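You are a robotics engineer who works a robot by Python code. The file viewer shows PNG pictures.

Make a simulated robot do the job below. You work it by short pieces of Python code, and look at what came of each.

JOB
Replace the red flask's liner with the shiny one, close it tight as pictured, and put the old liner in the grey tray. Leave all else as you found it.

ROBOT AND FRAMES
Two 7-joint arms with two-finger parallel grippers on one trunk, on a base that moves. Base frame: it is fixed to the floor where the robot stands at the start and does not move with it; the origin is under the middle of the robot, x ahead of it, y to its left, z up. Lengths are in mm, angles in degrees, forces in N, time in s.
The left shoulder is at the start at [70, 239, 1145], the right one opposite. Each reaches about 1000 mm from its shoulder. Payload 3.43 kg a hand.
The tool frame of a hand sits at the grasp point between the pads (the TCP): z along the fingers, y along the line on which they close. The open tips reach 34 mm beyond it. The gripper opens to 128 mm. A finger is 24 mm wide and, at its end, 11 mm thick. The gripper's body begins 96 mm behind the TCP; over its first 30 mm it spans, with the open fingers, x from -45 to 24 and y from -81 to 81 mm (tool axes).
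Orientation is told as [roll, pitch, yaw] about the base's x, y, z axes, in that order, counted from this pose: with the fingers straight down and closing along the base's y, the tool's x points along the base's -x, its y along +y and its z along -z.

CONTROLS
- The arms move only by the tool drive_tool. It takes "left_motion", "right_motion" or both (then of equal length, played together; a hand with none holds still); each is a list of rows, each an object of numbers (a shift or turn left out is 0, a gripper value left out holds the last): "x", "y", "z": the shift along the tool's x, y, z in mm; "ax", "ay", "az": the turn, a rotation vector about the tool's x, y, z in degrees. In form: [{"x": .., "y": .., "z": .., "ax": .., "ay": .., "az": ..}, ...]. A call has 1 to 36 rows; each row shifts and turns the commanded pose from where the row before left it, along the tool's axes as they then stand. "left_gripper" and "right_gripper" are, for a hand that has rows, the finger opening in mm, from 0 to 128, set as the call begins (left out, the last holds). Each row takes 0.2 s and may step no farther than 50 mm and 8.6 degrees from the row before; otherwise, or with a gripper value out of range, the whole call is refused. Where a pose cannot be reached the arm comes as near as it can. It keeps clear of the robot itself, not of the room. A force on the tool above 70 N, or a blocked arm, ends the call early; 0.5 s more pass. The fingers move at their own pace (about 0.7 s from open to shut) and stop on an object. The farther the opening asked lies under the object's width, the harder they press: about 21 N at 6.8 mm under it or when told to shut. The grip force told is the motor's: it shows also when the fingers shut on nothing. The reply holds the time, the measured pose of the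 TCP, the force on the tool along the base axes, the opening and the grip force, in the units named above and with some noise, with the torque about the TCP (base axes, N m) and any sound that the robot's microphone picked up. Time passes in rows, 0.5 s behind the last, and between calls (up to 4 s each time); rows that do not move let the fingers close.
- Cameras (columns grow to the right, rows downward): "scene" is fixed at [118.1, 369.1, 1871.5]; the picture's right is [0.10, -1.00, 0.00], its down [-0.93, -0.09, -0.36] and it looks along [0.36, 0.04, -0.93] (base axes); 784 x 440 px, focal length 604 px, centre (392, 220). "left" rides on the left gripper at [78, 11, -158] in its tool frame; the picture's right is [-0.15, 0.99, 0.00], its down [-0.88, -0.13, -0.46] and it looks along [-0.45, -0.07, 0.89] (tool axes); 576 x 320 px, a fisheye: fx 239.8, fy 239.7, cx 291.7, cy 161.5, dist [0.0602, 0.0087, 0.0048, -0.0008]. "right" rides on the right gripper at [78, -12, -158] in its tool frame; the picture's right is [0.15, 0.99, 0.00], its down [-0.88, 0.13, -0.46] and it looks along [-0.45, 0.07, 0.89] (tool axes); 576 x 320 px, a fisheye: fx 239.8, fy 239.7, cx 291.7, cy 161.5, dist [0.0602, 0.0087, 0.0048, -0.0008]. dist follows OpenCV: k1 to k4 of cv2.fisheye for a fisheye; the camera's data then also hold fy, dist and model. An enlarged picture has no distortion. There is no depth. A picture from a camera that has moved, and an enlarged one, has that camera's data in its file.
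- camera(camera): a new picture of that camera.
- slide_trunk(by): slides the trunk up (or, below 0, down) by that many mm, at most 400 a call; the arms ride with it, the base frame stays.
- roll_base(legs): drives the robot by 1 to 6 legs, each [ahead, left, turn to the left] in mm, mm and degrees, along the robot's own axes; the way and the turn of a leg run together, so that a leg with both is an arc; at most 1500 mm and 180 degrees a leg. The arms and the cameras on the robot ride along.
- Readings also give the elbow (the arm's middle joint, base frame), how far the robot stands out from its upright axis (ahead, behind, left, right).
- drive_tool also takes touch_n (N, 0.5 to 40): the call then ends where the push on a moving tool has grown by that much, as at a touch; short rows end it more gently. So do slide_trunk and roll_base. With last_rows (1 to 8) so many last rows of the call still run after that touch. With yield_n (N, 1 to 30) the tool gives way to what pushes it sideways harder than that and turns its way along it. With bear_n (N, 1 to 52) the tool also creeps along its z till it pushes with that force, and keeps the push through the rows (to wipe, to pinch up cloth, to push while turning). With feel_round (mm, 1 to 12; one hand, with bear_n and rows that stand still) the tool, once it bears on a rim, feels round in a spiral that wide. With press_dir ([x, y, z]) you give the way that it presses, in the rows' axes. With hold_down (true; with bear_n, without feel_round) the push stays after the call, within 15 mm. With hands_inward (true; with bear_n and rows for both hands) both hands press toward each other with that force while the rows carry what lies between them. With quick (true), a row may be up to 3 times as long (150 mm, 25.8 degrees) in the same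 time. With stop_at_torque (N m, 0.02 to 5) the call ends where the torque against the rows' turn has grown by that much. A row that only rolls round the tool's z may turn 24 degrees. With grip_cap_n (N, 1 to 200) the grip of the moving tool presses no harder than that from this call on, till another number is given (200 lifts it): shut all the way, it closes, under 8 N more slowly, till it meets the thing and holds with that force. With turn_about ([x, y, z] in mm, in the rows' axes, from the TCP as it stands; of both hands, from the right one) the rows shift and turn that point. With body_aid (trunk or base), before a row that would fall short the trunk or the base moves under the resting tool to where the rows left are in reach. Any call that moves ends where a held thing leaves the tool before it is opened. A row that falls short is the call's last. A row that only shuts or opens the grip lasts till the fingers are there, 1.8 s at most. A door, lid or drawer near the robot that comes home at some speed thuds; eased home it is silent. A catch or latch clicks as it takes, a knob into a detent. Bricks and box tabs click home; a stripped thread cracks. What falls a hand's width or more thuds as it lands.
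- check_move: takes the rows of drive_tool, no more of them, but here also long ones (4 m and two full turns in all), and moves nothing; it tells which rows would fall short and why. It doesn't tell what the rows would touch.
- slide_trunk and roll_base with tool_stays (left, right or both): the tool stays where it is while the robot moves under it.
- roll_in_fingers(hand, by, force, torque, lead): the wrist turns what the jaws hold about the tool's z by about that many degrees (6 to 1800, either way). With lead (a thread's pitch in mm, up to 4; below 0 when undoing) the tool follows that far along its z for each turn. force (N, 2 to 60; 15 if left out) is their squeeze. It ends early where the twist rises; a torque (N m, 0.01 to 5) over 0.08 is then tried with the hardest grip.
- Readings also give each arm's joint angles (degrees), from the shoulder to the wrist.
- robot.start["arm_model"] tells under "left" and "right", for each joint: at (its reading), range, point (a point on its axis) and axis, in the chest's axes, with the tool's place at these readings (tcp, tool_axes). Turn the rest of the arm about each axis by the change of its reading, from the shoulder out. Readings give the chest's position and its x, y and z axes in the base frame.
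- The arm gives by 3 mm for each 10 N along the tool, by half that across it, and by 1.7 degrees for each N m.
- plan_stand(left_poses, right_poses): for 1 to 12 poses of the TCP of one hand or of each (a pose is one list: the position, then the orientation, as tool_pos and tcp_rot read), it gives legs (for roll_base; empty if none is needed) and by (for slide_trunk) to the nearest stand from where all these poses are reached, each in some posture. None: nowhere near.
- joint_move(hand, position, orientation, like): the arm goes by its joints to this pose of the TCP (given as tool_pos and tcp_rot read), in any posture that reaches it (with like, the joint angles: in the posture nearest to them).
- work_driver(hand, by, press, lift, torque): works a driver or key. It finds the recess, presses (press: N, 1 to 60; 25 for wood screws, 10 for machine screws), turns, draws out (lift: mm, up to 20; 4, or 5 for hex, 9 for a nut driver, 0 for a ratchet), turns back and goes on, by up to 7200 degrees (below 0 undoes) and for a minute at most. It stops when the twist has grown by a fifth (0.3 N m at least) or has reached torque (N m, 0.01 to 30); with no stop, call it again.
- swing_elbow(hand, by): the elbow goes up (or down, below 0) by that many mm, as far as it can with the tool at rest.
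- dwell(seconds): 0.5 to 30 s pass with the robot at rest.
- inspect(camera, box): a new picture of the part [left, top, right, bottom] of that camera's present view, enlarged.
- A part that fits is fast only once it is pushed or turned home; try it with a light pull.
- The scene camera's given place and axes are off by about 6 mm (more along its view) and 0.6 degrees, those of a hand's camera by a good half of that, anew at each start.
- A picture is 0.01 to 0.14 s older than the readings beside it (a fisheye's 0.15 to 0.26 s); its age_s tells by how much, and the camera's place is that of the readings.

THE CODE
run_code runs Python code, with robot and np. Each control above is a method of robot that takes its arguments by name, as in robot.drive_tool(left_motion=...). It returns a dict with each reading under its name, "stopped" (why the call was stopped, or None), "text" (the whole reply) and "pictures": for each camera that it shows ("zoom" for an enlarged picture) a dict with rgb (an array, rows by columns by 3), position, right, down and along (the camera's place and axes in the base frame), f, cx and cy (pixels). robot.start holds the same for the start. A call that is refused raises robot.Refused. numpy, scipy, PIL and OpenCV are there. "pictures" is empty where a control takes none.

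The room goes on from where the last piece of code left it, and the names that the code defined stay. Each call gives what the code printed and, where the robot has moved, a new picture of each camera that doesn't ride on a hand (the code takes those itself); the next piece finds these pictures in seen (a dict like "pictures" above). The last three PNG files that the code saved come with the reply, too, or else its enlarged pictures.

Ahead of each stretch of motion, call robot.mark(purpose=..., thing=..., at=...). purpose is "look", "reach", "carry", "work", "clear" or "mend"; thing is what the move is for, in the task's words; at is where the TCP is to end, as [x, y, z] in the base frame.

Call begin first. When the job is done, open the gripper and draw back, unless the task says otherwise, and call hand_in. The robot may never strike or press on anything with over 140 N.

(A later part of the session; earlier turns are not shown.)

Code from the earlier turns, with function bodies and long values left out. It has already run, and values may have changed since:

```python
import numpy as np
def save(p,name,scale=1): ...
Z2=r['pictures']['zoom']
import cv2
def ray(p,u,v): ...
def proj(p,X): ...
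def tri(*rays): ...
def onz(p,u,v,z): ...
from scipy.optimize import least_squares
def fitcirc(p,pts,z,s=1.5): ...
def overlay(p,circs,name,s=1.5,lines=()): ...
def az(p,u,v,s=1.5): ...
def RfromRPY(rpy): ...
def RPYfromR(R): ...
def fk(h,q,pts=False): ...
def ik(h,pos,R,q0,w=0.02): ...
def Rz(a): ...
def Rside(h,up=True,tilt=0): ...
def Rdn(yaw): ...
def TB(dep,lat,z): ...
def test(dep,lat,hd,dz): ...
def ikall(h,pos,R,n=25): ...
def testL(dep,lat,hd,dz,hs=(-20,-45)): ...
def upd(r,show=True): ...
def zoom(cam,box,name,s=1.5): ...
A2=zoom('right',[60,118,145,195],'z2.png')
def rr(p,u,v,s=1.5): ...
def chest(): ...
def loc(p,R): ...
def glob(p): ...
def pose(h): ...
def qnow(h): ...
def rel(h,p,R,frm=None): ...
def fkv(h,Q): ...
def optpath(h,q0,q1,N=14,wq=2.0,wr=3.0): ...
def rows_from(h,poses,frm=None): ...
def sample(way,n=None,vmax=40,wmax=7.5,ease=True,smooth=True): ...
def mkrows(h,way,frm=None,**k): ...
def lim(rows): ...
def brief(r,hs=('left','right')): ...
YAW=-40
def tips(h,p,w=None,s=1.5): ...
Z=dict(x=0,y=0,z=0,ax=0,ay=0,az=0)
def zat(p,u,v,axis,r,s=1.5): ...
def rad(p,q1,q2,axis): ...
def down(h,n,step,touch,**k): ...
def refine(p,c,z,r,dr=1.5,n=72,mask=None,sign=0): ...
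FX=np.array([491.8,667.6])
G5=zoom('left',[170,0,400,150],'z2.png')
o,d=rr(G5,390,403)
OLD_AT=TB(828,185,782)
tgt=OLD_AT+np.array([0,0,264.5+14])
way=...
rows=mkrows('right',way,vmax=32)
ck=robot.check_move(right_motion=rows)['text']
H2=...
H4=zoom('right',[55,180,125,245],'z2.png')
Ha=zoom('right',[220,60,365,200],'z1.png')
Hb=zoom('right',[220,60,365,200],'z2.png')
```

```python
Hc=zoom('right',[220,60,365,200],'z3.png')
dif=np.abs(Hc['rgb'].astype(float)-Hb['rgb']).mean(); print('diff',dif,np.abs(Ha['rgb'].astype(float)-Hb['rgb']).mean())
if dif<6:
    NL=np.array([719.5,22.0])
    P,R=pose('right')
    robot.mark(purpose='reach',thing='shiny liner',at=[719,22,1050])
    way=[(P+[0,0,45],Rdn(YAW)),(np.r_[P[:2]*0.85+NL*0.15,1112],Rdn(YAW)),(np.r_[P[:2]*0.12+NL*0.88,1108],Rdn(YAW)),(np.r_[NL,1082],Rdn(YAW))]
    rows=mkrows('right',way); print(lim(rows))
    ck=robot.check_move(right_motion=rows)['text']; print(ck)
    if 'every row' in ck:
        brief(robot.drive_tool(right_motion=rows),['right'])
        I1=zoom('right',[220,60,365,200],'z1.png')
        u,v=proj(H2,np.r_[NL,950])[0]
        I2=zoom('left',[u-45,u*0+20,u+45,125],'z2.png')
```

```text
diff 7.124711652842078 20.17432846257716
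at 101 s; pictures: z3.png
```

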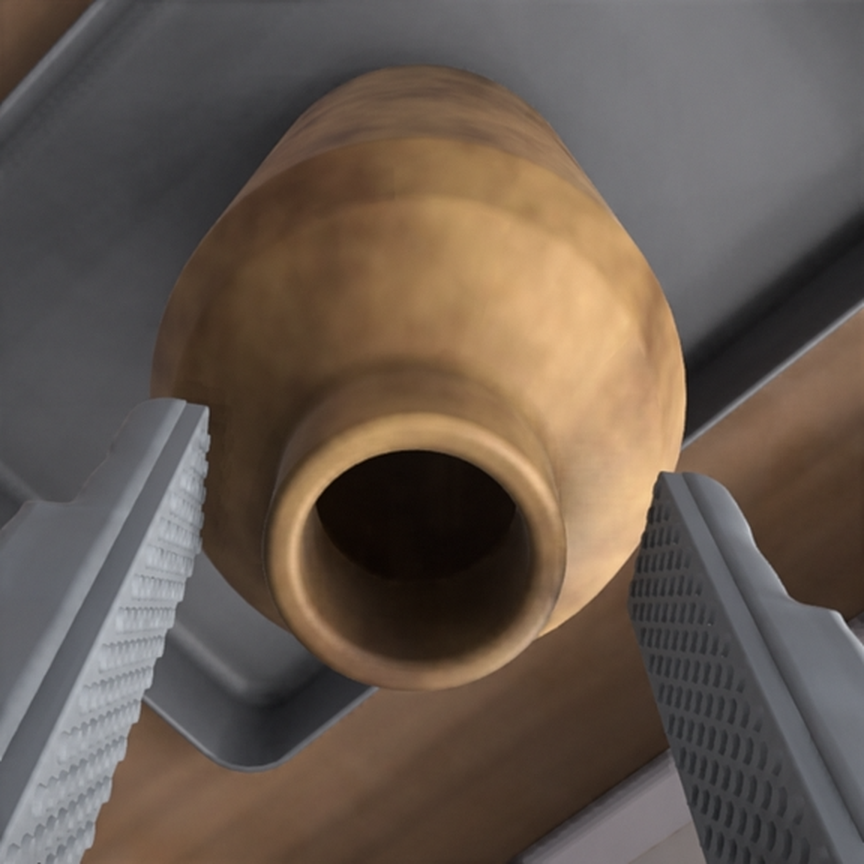

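```python
Hd=zoom('right',[220,60,365,200],'z3.png')
def gdiff(a,b):
    A=cv2.GaussianBlur(a['rgb'].astype(np.float32).mean(2),(0,0),1.5);B=cv2.GaussianBlur(b['rgb'].astype(np.float32).mean(2),(0,0),1.5)
    return cv2.phaseCorrelate(A[250:470,170:390].astype(np.float64),B[250:470,170:390].astype(np.float64))[0]
sh=gdiff(Hc,Hd); print(gdiff(Hb,Hc),sh)
if np.hypot(*sh)<1.0:
    NL=np.array([719.5,22.0])
    P,R=pose('right')
    robot.mark(purpose='reach',thing='shiny liner',at=[719,22,1050])
    way=[(P+[0,0,45],Rdn(YAW)),(np.r_[P[:2]*0.85+NL*0.15,1112],Rdn(YAW)),(np.r_[P[:2]*0.12+NL*0.88,1108],Rdn(YAW)),(np.r_[NL,1082],Rdn(YAW))]
    rows=mkrows('right',way); print(lim(rows))
    ck=robot.check_move(right_motion=rows)['text']; print(ck)
    if 'every row' in ck:
        brief(robot.drive_tool(right_motion=rows),['right'])
        I1=zoom('right',[220,60,365,200],'z1.png')
        u,v=proj(H2,np.r_[NL,950])[0]
        I2=zoom('left',[u-45,20,u+45,125],'z2.png')
```

```text
(1.030897799851516, 0.48838492062382954) (0.4992094432806624, 0.4982968550589675)
(11, np.float64(43.7), np.float64(0.1))
every row is in reach
right [718.2, 23.0, 1081.8] [0.2, 0.0, -40.2] F [0.1, 0.1, -0.6] T [-0.02, -0.01, -0.02] w 67.7 g 0.0 q [92, 62, -91, 86, -89, 90, -105]
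t 103.8 stopped: None ["right joints allow a turn about the tool's z of: [270.0, -60.0]"]
at 104 s; pictures: scene, z3.png, z1.png, z2.png
```

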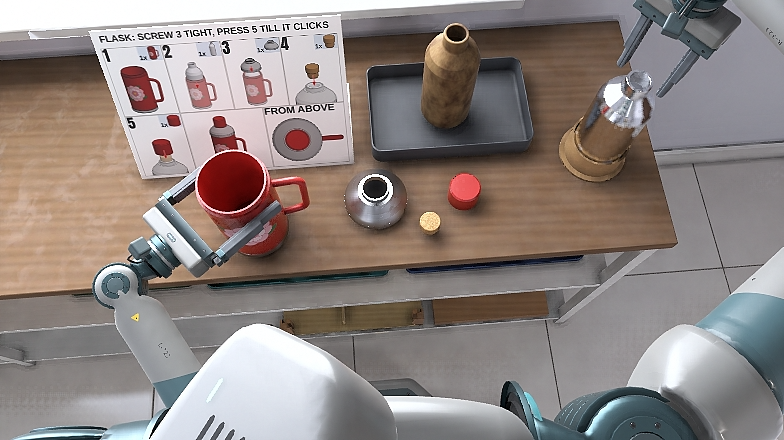

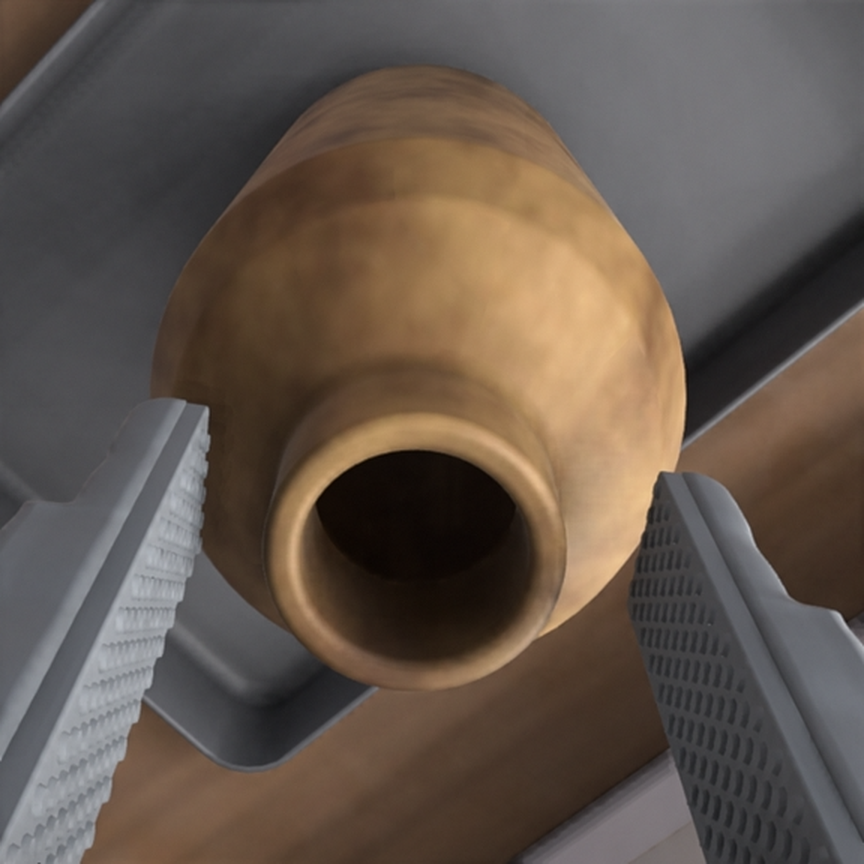

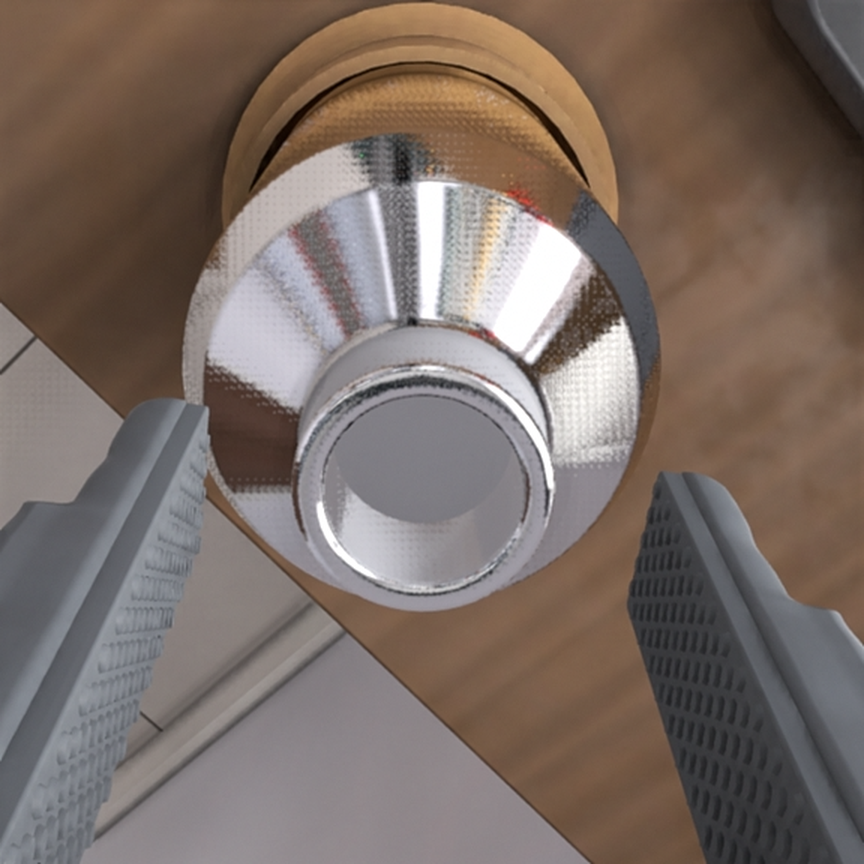

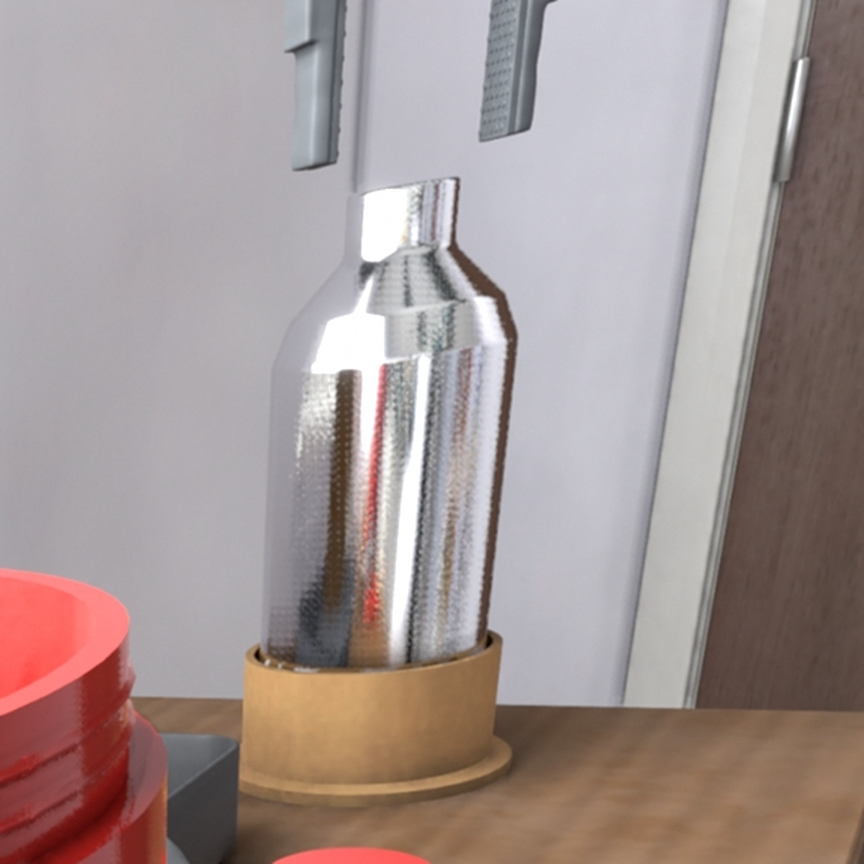

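```python
nk2=[(295,490),(312,428),(360,382),(424,365),(490,383),(537,430),(554,492),(535,553),(487,596),(424,611),(360,594),(313,552)]
for z in (1032,1034.5,1037): print(z,fitcirc(I1,nk2,z))
cn,_=fitcirc(I1,nk2,1034.5)
rows=mkrows('right',[(np.r_[cn[:2],1048.5],Rdn(YAW))],n=4)
brief(robot.drive_tool(right_motion=rows,right_gripper=56),['right'])
I3=zoom('right',[220,60,365,200],'z1.png')
I4=zoom('left',[u-25,15,u+25,65],'z2.png')
```

```text
1032 (array([720.39,  21.17,  21.88]), np.float64(0.2557130411900381))
1034.5 (array([719.55,  21.69,  21.62]), np.float64(0.2526439945247212))
1037 (array([718.72,  22.21,  21.36]), np.float64(0.24957494663680535))
right [721.1, 20.5, 1047.9] [0.1, 0.1, -39.7] F [0.7, 0.9, -0.2] T [-0.03, 0.0, 0.0] w 55.6 g 0.0 q [88, 61, -92, 85, -90, 87, -106]
t 105.1 stopped: None ["right joints allow a turn about the tool's z of: [270.0, -60.0]"]
at 105 s; pictures: scene, z1.png, z2.png
```

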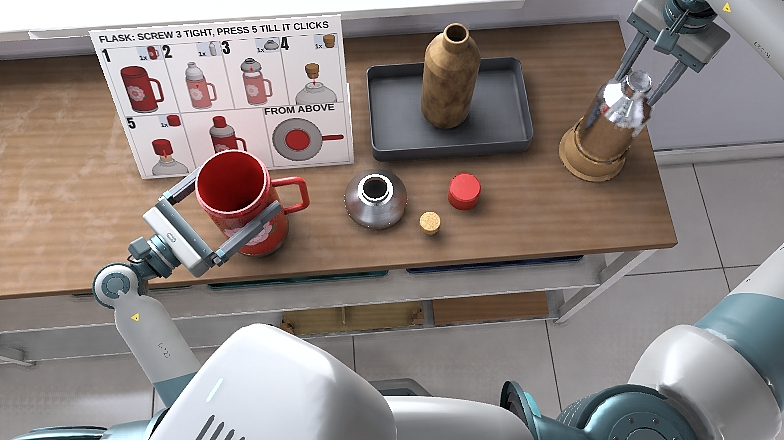

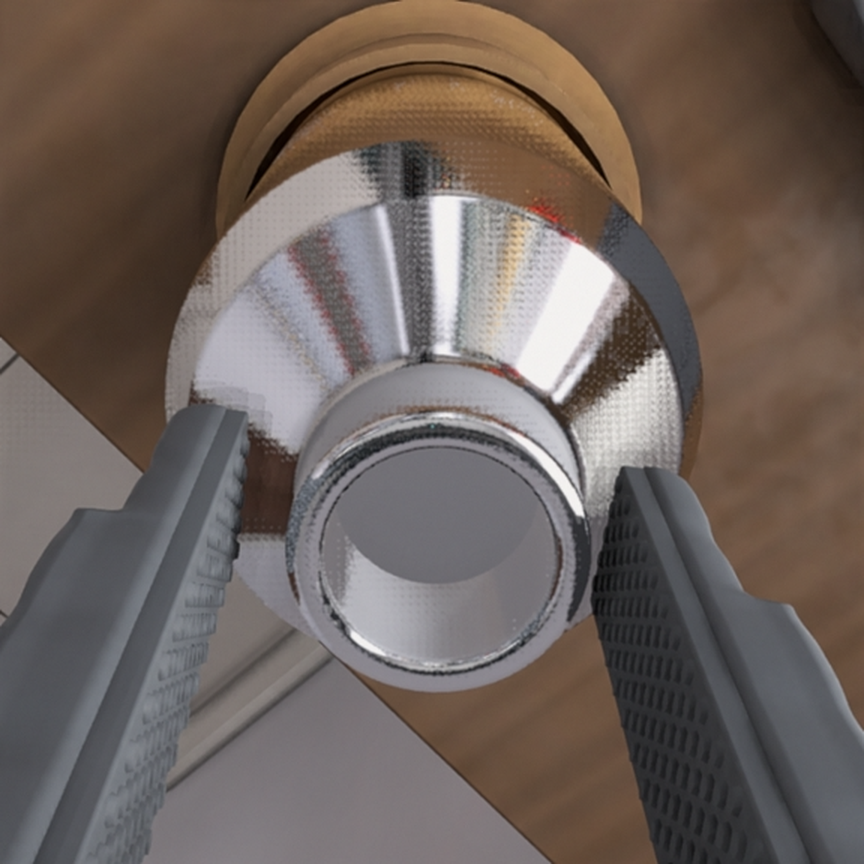

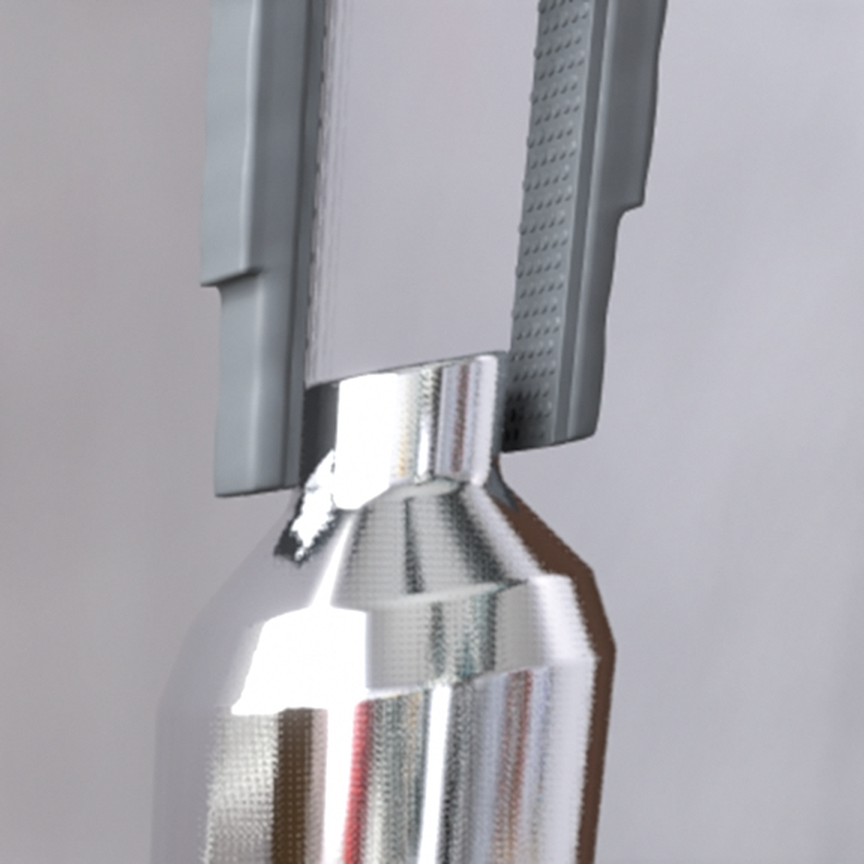

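```python
brief(robot.drive_tool(right_motion=[dict(x=1.8,y=2.0,z=-1.0),Z],right_gripper=50),['right'])
brief(robot.drive_tool(right_motion=[Z],right_gripper=0),['right'])
NEW_P,NEW_R=pose('right')
I5=zoom('right',[220,60,365,200],'z1.png')
robot.mark(purpose='carry',thing='shiny liner',at=[491,668,1058])
P,R=pose('right')
rows=rows_from('right',[(np.r_[P[:2],P[2]+d],R) for d in (3,9,20,36,56,74,84)])
brief(robot.drive_tool(right_motion=rows),['right'])
I6=zoom('right',[220,60,365,200],'z2.png')
```

```text
right [720.4, 23.3, 1048.5] [0.0, 0.2, -39.7] F [0.4, 0.5, 0.5] T [0.0, 0.02, -0.02] w 49.8 g 0.0 q [88, 61, -92, 85, -90, 87, -106]
t 105.7 stopped: None ["right joints allow a turn about the tool's z of: [270.0, -60.0]"]
right [720.2, 23.4, 1048.6] [0.1, 0.1, -39.7] F [0.4, -0.1, 1.3] T [-0.02, -0.09, 0.01] w 43.5 g 21.0 q [88, 61, -92, 86, -90, 87, -106]
t 107.0 stopped: None ["right joints allow a turn about the tool's z of: [270.0, -60.0]"]
right [720.8, 22.9, 1133.3] [0.1, 0.4, -39.7] F [-0.3, -0.9, -2.9] T [-0.02, 0.01, 0.01] w 43.5 g 20.9 q [96, 61, -90, 85, -87, 96, -106]
t 108.8 stopped: None ["right joints allow a turn about the tool's z of: [280.0, -60.0]"]
at 109 s; pictures: scene, z1.png, z2.png
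```

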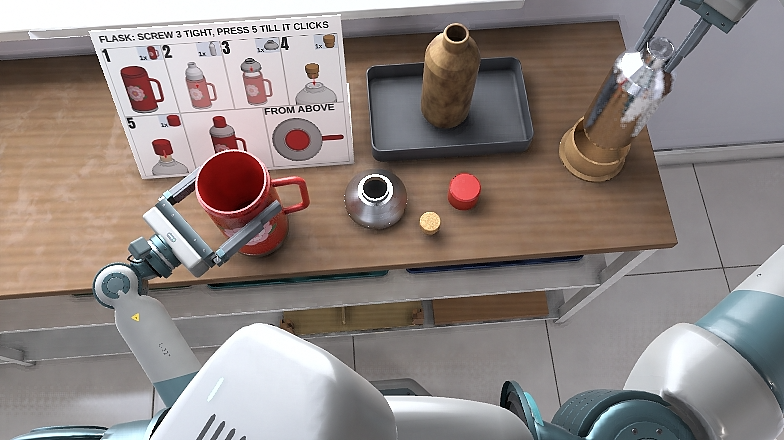

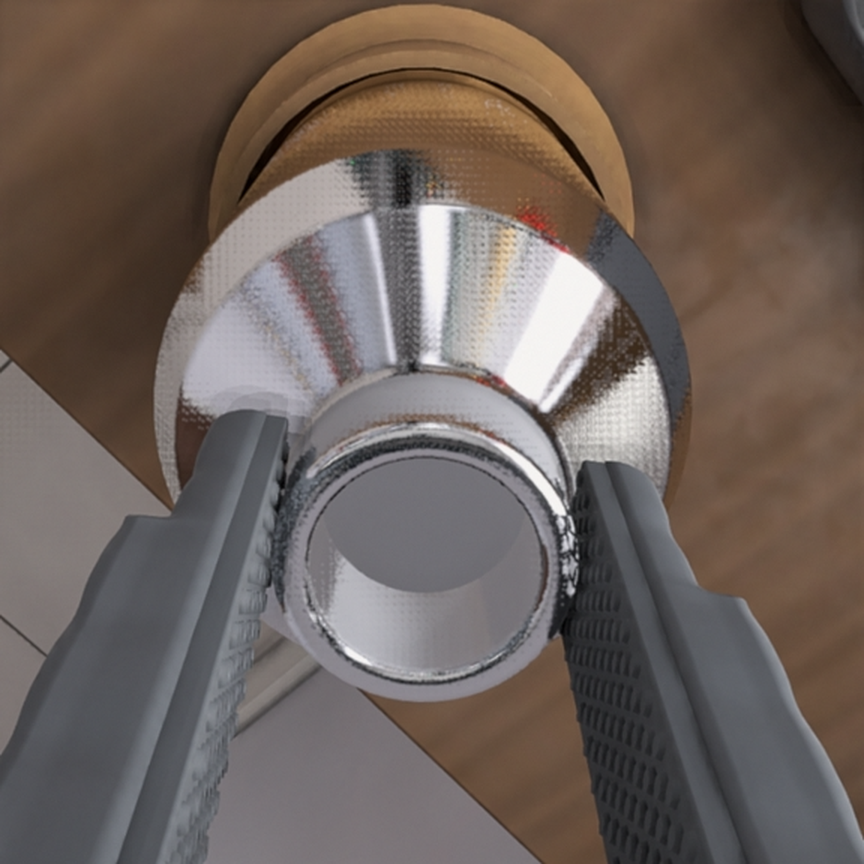

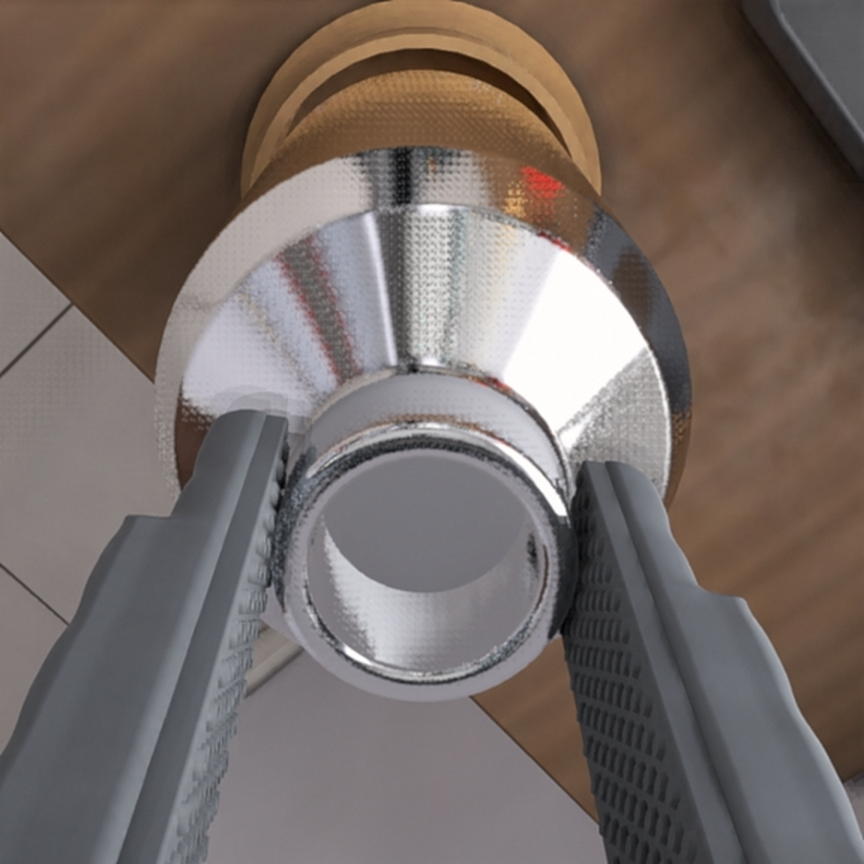

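```python
way=[(TB(690,-40,1200),Rdn(YAW)),(TB(645,150,1272),Rdn(YAW)),(TB(612,420,1290),Rdn(YAW)),(np.array([491.2,667.8,1283]),Rdn(YAW))]
rows=mkrows('right',way,vmax=34); print(lim(rows))
ck=robot.check_move(right_motion=rows)['text']; print(ck)
if 'every row' in ck:
    brief(robot.drive_tool(right_motion=rows))
    J1=zoom('right',[220,40,365,180],'z1.png')
    J2=zoom('left',[170,0,400,150],'z2.png')
```

```text
(23, np.float64(34.8), np.float64(0.2))
every row is in reach
left [493.8, 666.6, 945.7] [-81.7, 89.9, 58.1] F [0.4, -0.7, -0.4] T [0.06, 0.01, 0.02] w 118.2 g 20.8 q [-3, -8, 28, 113, -98, 81, -74]
right [492.6, 670.8, 1276.2] [-0.3, -0.2, -40.3] F [-0.1, -0.5, -2.4] T [0.01, 0.04, 0.03] w 43.5 g 21.2 q [112, -8, -86, 76, -70, 96, -44]
t 114.6 stopped: None ["right joints allow a turn about the tool's z of: [230.0, -130.0]"]
at 115 s; pictures: scene, z1.png, z2.png
```

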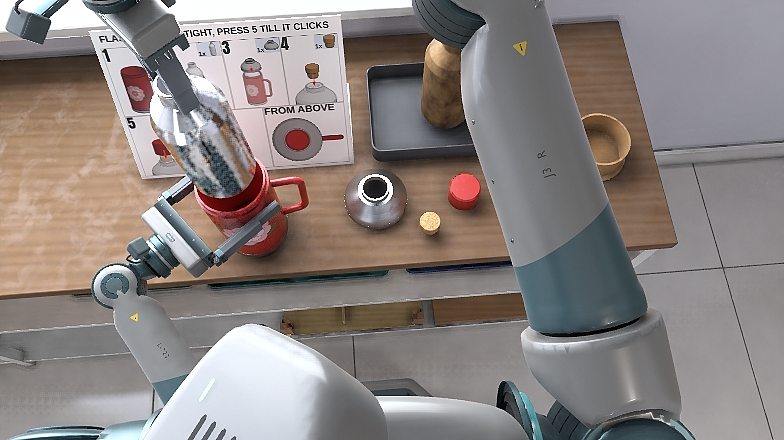

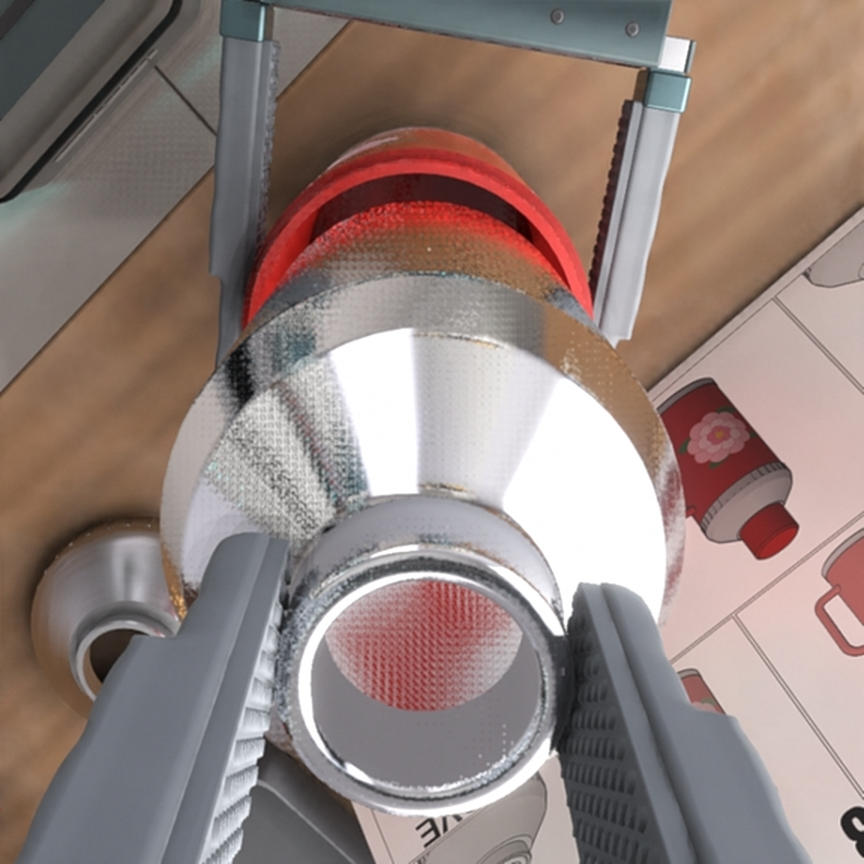

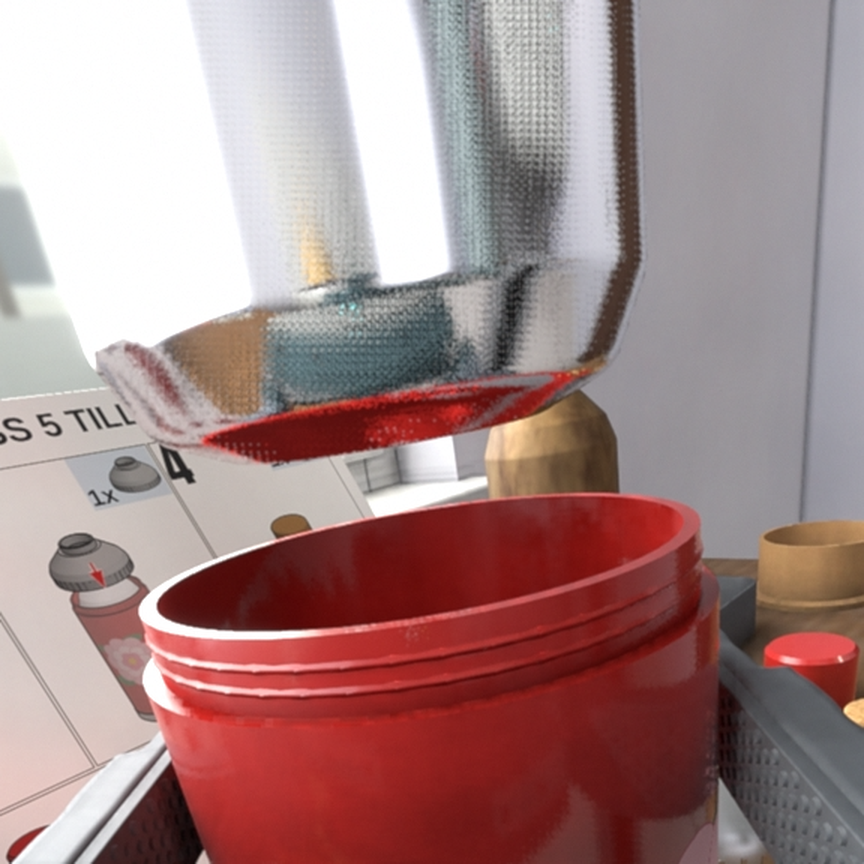

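```python
def lat(p,ls,rs,dist=158):
    a=np.mean([az(p,*q) for q in ls]); b=np.mean([az(p,*q) for q in rs]); return round((a+b)/2,2),round((a-b)/2,2)
print('body',lat(J2,[(139,612)],[(702,522)]),lat(J2,[(143,680),(205,860)],[(719,600),(719,800)]))
print('new',lat(J2,[(22,195),(55,280)],[(641,60),(645,255)]))
print('old',lat(G5,[(25,195),(60,270)],[(651,60),(654,205)]))
riJ=[(275,285),(295,238),(350,192),(420,174),(490,188),(545,232),(570,280)]
print('rim',fitcirc(J1,riJ,995)); cr=refine(J1,fitcirc(J1,riJ,995)[0],995,52.6,1.5,sign=1); print(cr)
lbJ=[(300,255),(340,220),(380,205),(420,201),(460,206),(500,224),(540,258)]
print('liner low edge',fitcirc(J1,lbJ,1276.2-263+23))
def fitfix(p,pts,z,r,s=1.5):
    P=np.array([onz(p,u/s,v/s,z)[:2] for u,v in pts]); c0=fitcirc(p,pts,z,s)[0][:2]
    return least_squares(lambda q:np.hypot(P[:,0]-q[0],P[:,1]-q[1])-r,c0).x
print(fitfix(J1,riJ,995,52.6),fitfix(J1,lbJ,1276.2-263+23,49.5))
print(zat(J2,400,283,FX,49))
```

```text
body (np.float64(-35.16), np.float64(21.04)) (np.float64(-35.05), np.float64(22.44))
new (np.float64(-34.36), np.float64(18.48))
old (np.float64(-34.85), np.float64(18.62))
rim (array([489.68, 670.38,  51.63]), np.float64(0.5748145212773892))
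(array([489.79, 670.65,  52.55]), 39, 0.68)
liner low edge (array([489.96, 668.93,  47.97]), np.float64(0.29297564647576735))
[490.76 669.74] [491.41 668.  ]
1036.5
at 115 s; pictures: none, as the robot has not moved
```

```python
RN=RfromRPY([0.1,0.1,-40]); XY=np.array([491.5,668.3])
rows=rows_from('right',[(np.r_[XY,z],RN) for z in (1272,1267,1262,1257,1252,1247,1242,1237,1232,1227,1222)])
r=brief(robot.drive_tool(right_motion=rows,touch_n=3))
J3=zoom('left',[170,0,400,150],'z2.png')
print(lat(J3,[(75,300),(110,390)],[(642,200),(648,400)]))
J4=zoom('right',[220,40,365,180],'z1.png')
```

```text
left [493.8, 666.6, 945.7] [-83.2, 90.0, 56.6] F [-0.5, 0.3, 0.1] T [0.05, 0.02, -0.01] w 118.2 g 21.2 q [-3, -8, 28, 113, -98, 81, -74]
right [490.6, 667.6, 1221.9] [-0.1, 0.1, -39.8] F [-0.8, 0.5, -3.0] T [0.01, -0.01, 0.01] w 43.5 g 21.5 q [108, -7, -89, 81, -72, 91, -42]
t 117.3 stopped: None ["right joints allow a turn about the tool's z of: [230.0, -130.0]"]
(np.float64(-34.79), np.float64(17.91))
at 117 s; pictures: scene, z2.png, z1.png
```

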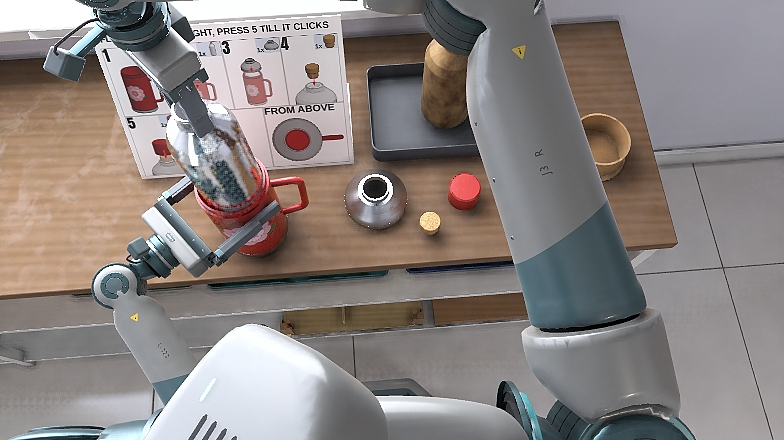

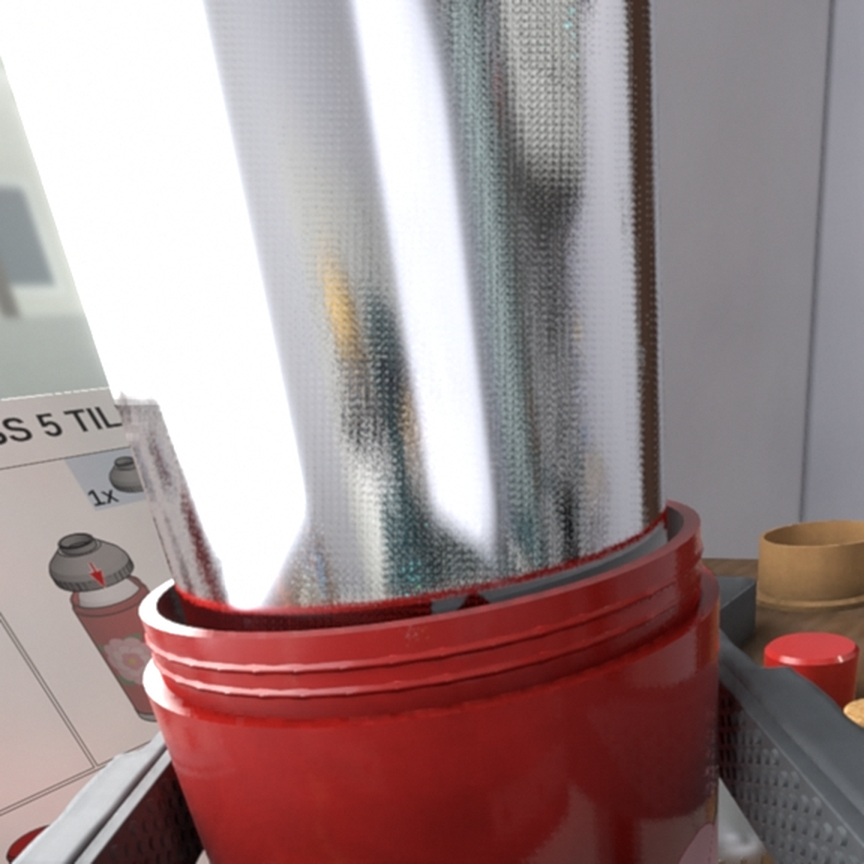

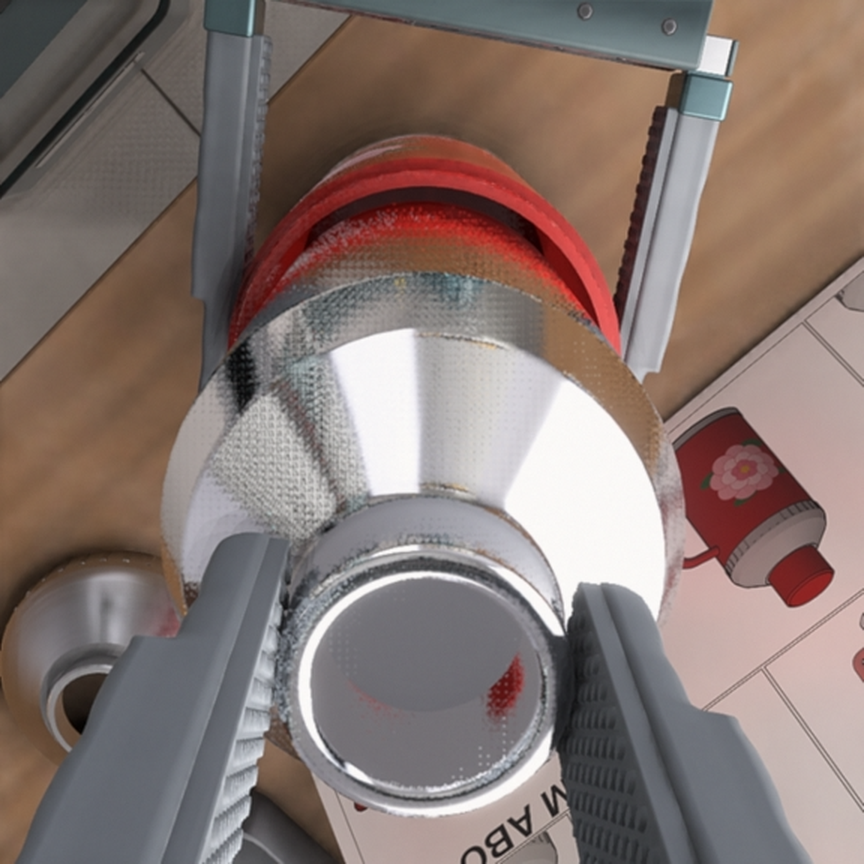

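```python
P,R=pose('right')
rows=rows_from('right',[(np.r_[P[:2]+[0.4,0.2],z],R) for z in (1212,1196,1178,1160,1142,1124,1106,1090,1079,1073)])
r=brief(robot.drive_tool(right_motion=rows))
J5=zoom('left',[170,0,400,150],'z2.png')
J6=zoom('right',[220,60,365,200],'z1.png')
```

```text
left [493.8, 666.6, 945.7] [-83.1, 90.0, 56.9] F [-0.6, -0.4, 1.3] T [0.03, 0.0, -0.03] w 118.2 g 21.2 q [-3, -8, 28, 113, -98, 81, -74]
right [490.2, 669.0, 1073.8] [-0.1, 0.1, -39.8] F [0.0, 0.0, -3.3] T [-0.01, -0.01, 0.0] w 43.5 g 20.7 q [97, -7, -98, 85, -82, 82, -39]
t 119.8 stopped: None ["right joints allow a turn about the tool's z of: [220.0, -130.0]"]
at 120 s; pictures: scene, z2.png, z1.png
```

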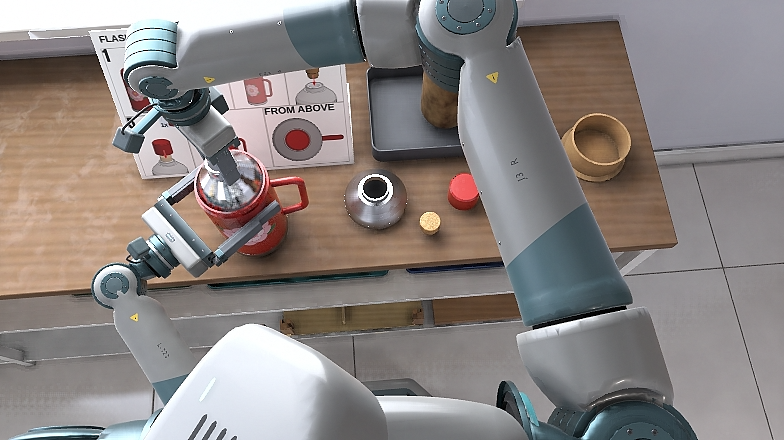

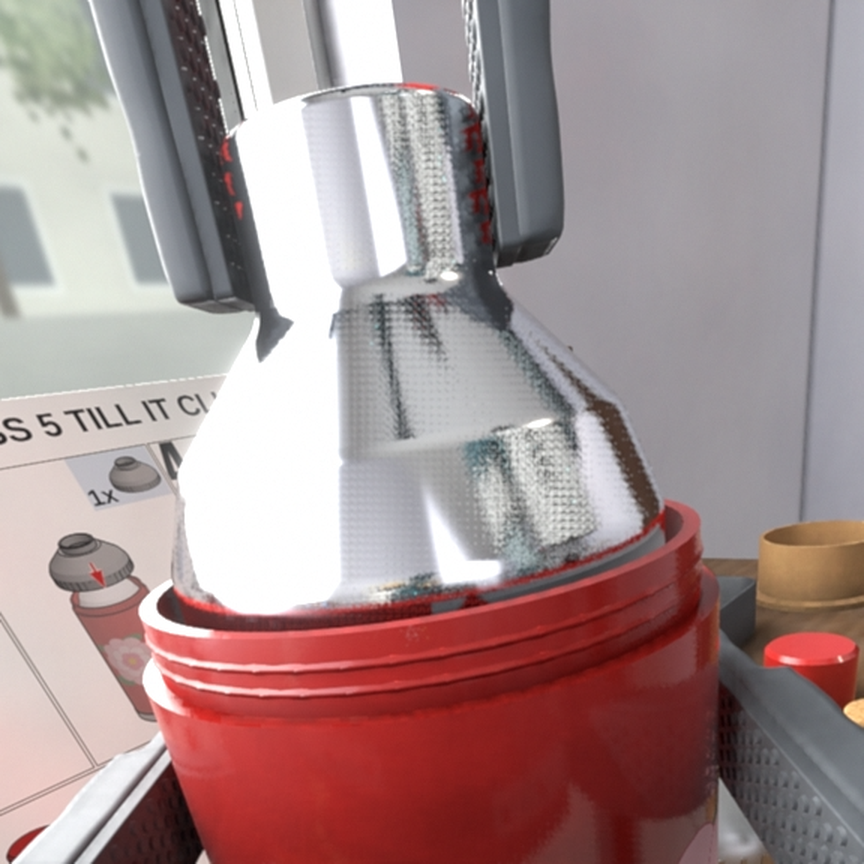

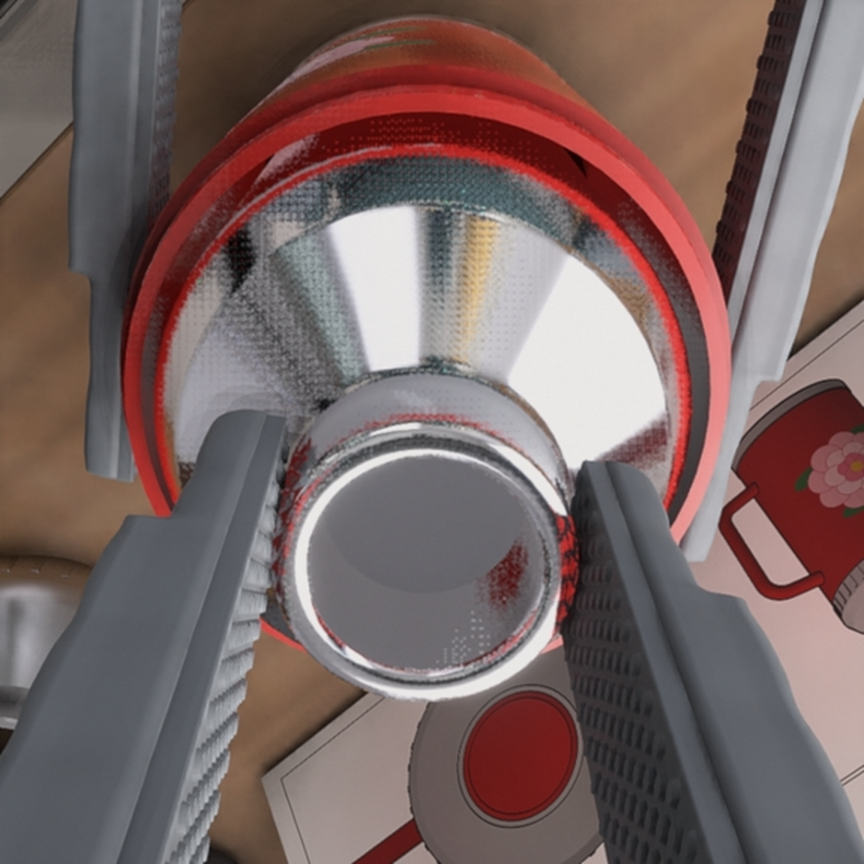

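```python
rows=[dict(z=3,y=0.2),dict(z=3,y=0.2),dict(z=3),dict(z=2)]+[dict(z=1.3)]*12
r=brief(robot.drive_tool(right_motion=rows,touch_n=4))
J7=zoom('left',[170,0,400,150],'z2.png')
J8=zoom('right',[220,60,365,200],'z1.png')
```

```text
left [493.8, 666.6, 945.7] [-84.1, 89.9, 55.8] F [0.7, 0.3, 0.6] T [0.08, 0.02, 0.0] w 118.2 g 21.2 q [-3, -8, 28, 113, -98, 81, -73]
right [490.9, 667.9, 1056.3] [-0.1, 0.0, -39.8] F [0.9, -0.3, -1.9] T [0.0, -0.04, -0.03] w 43.5 g 21.1 q [96, -8, -99, 85, -84, 81, -39]
t 122.8 stopped: stopped in row 12 (right hand): the force on the tool changed by as much as was asked; the commanded pose now lies on the row's line, as far along as the tool got ["right joints allow a turn about the tool's z of: [220.0, -130.0]", "stopped in row 12 (right hand): the force on the tool changed by as much as was asked; the commanded pose now lies on the row's line, as far along as the tool got"]
at 123 s; pictures: scene, z2.png, z1.png
```

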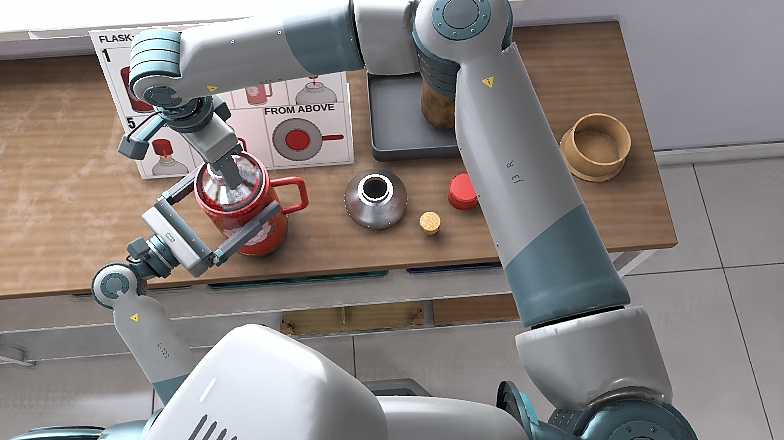

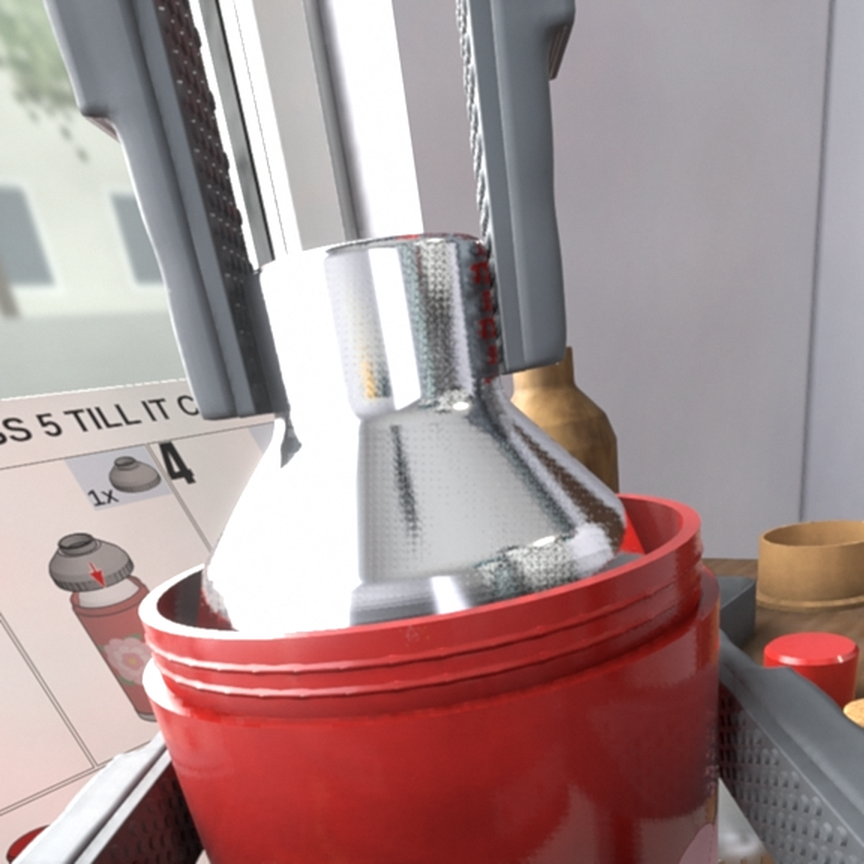

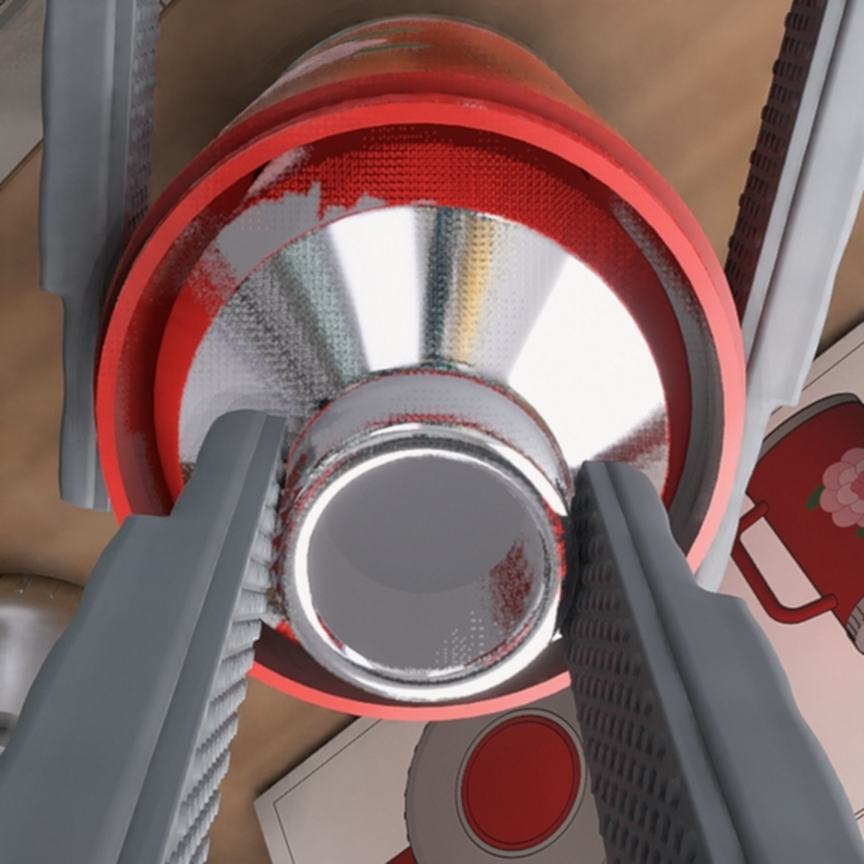

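```python
robot.mark(purpose='clear',thing='shiny liner',at=[491,668,1056])
brief(robot.drive_tool(right_motion=[Z],right_gripper=70),['right'])
P,R=pose('right')
robot.mark(purpose='reach',thing='shoulder of the red flask',at=[570,447,866])
SXY=np.array([570.4,447.6])
way=[(P+[0,0,32],Rdn(-38)),(TB(605,545,1108),Rdn(-22)),(TB(622,420,1085),Rdn(8)),(TB(638,348,985),Rdn(42)),(np.r_[SXY,888],Rdn(62))]
rows=mkrows('right',way,wmax=8); print(lim(rows))
ck=robot.check_move(right_motion=rows)['text']; print(ck)
if 'every row' in ck:
    brief(robot.drive_tool(right_motion=rows),['right'])
    K1=zoom('right',[220,60,365,200],'z1.png')
    K2=zoom('left',[170,0,400,150],'z2.png')
    K3=zoom('scene',[180,135,320,225],'z3.png')
```

```text
right [490.9, 668.2, 1056.4] [-0.2, 0.0, -39.8] F [-0.5, 0.3, 0.6] T [0.0, 0.01, 0.0] w 69.9 g 0.1 q [95, -8, -99, 84, -84, 81, -39]
t 123.3 stopped: None ["right joints allow a turn about the tool's z of: [220.0, -130.0]"]
(15, np.float64(39.1), np.float64(7.8))
every row is in reach
right [573.4, 447.8, 888.8] [-0.1, -0.4, 61.8] F [0.0, -0.6, 0.1] T [0.0, -0.01, -0.01] w 69.9 g 0.1 q [81, 20, -107, 98, -103, 71, -150]
t 127.7 stopped: None ["right joints allow a turn about the tool's z of: [340.0, -20.0]"]
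at 128 s; pictures: scene, z1.png, z2.png, z3.png
```

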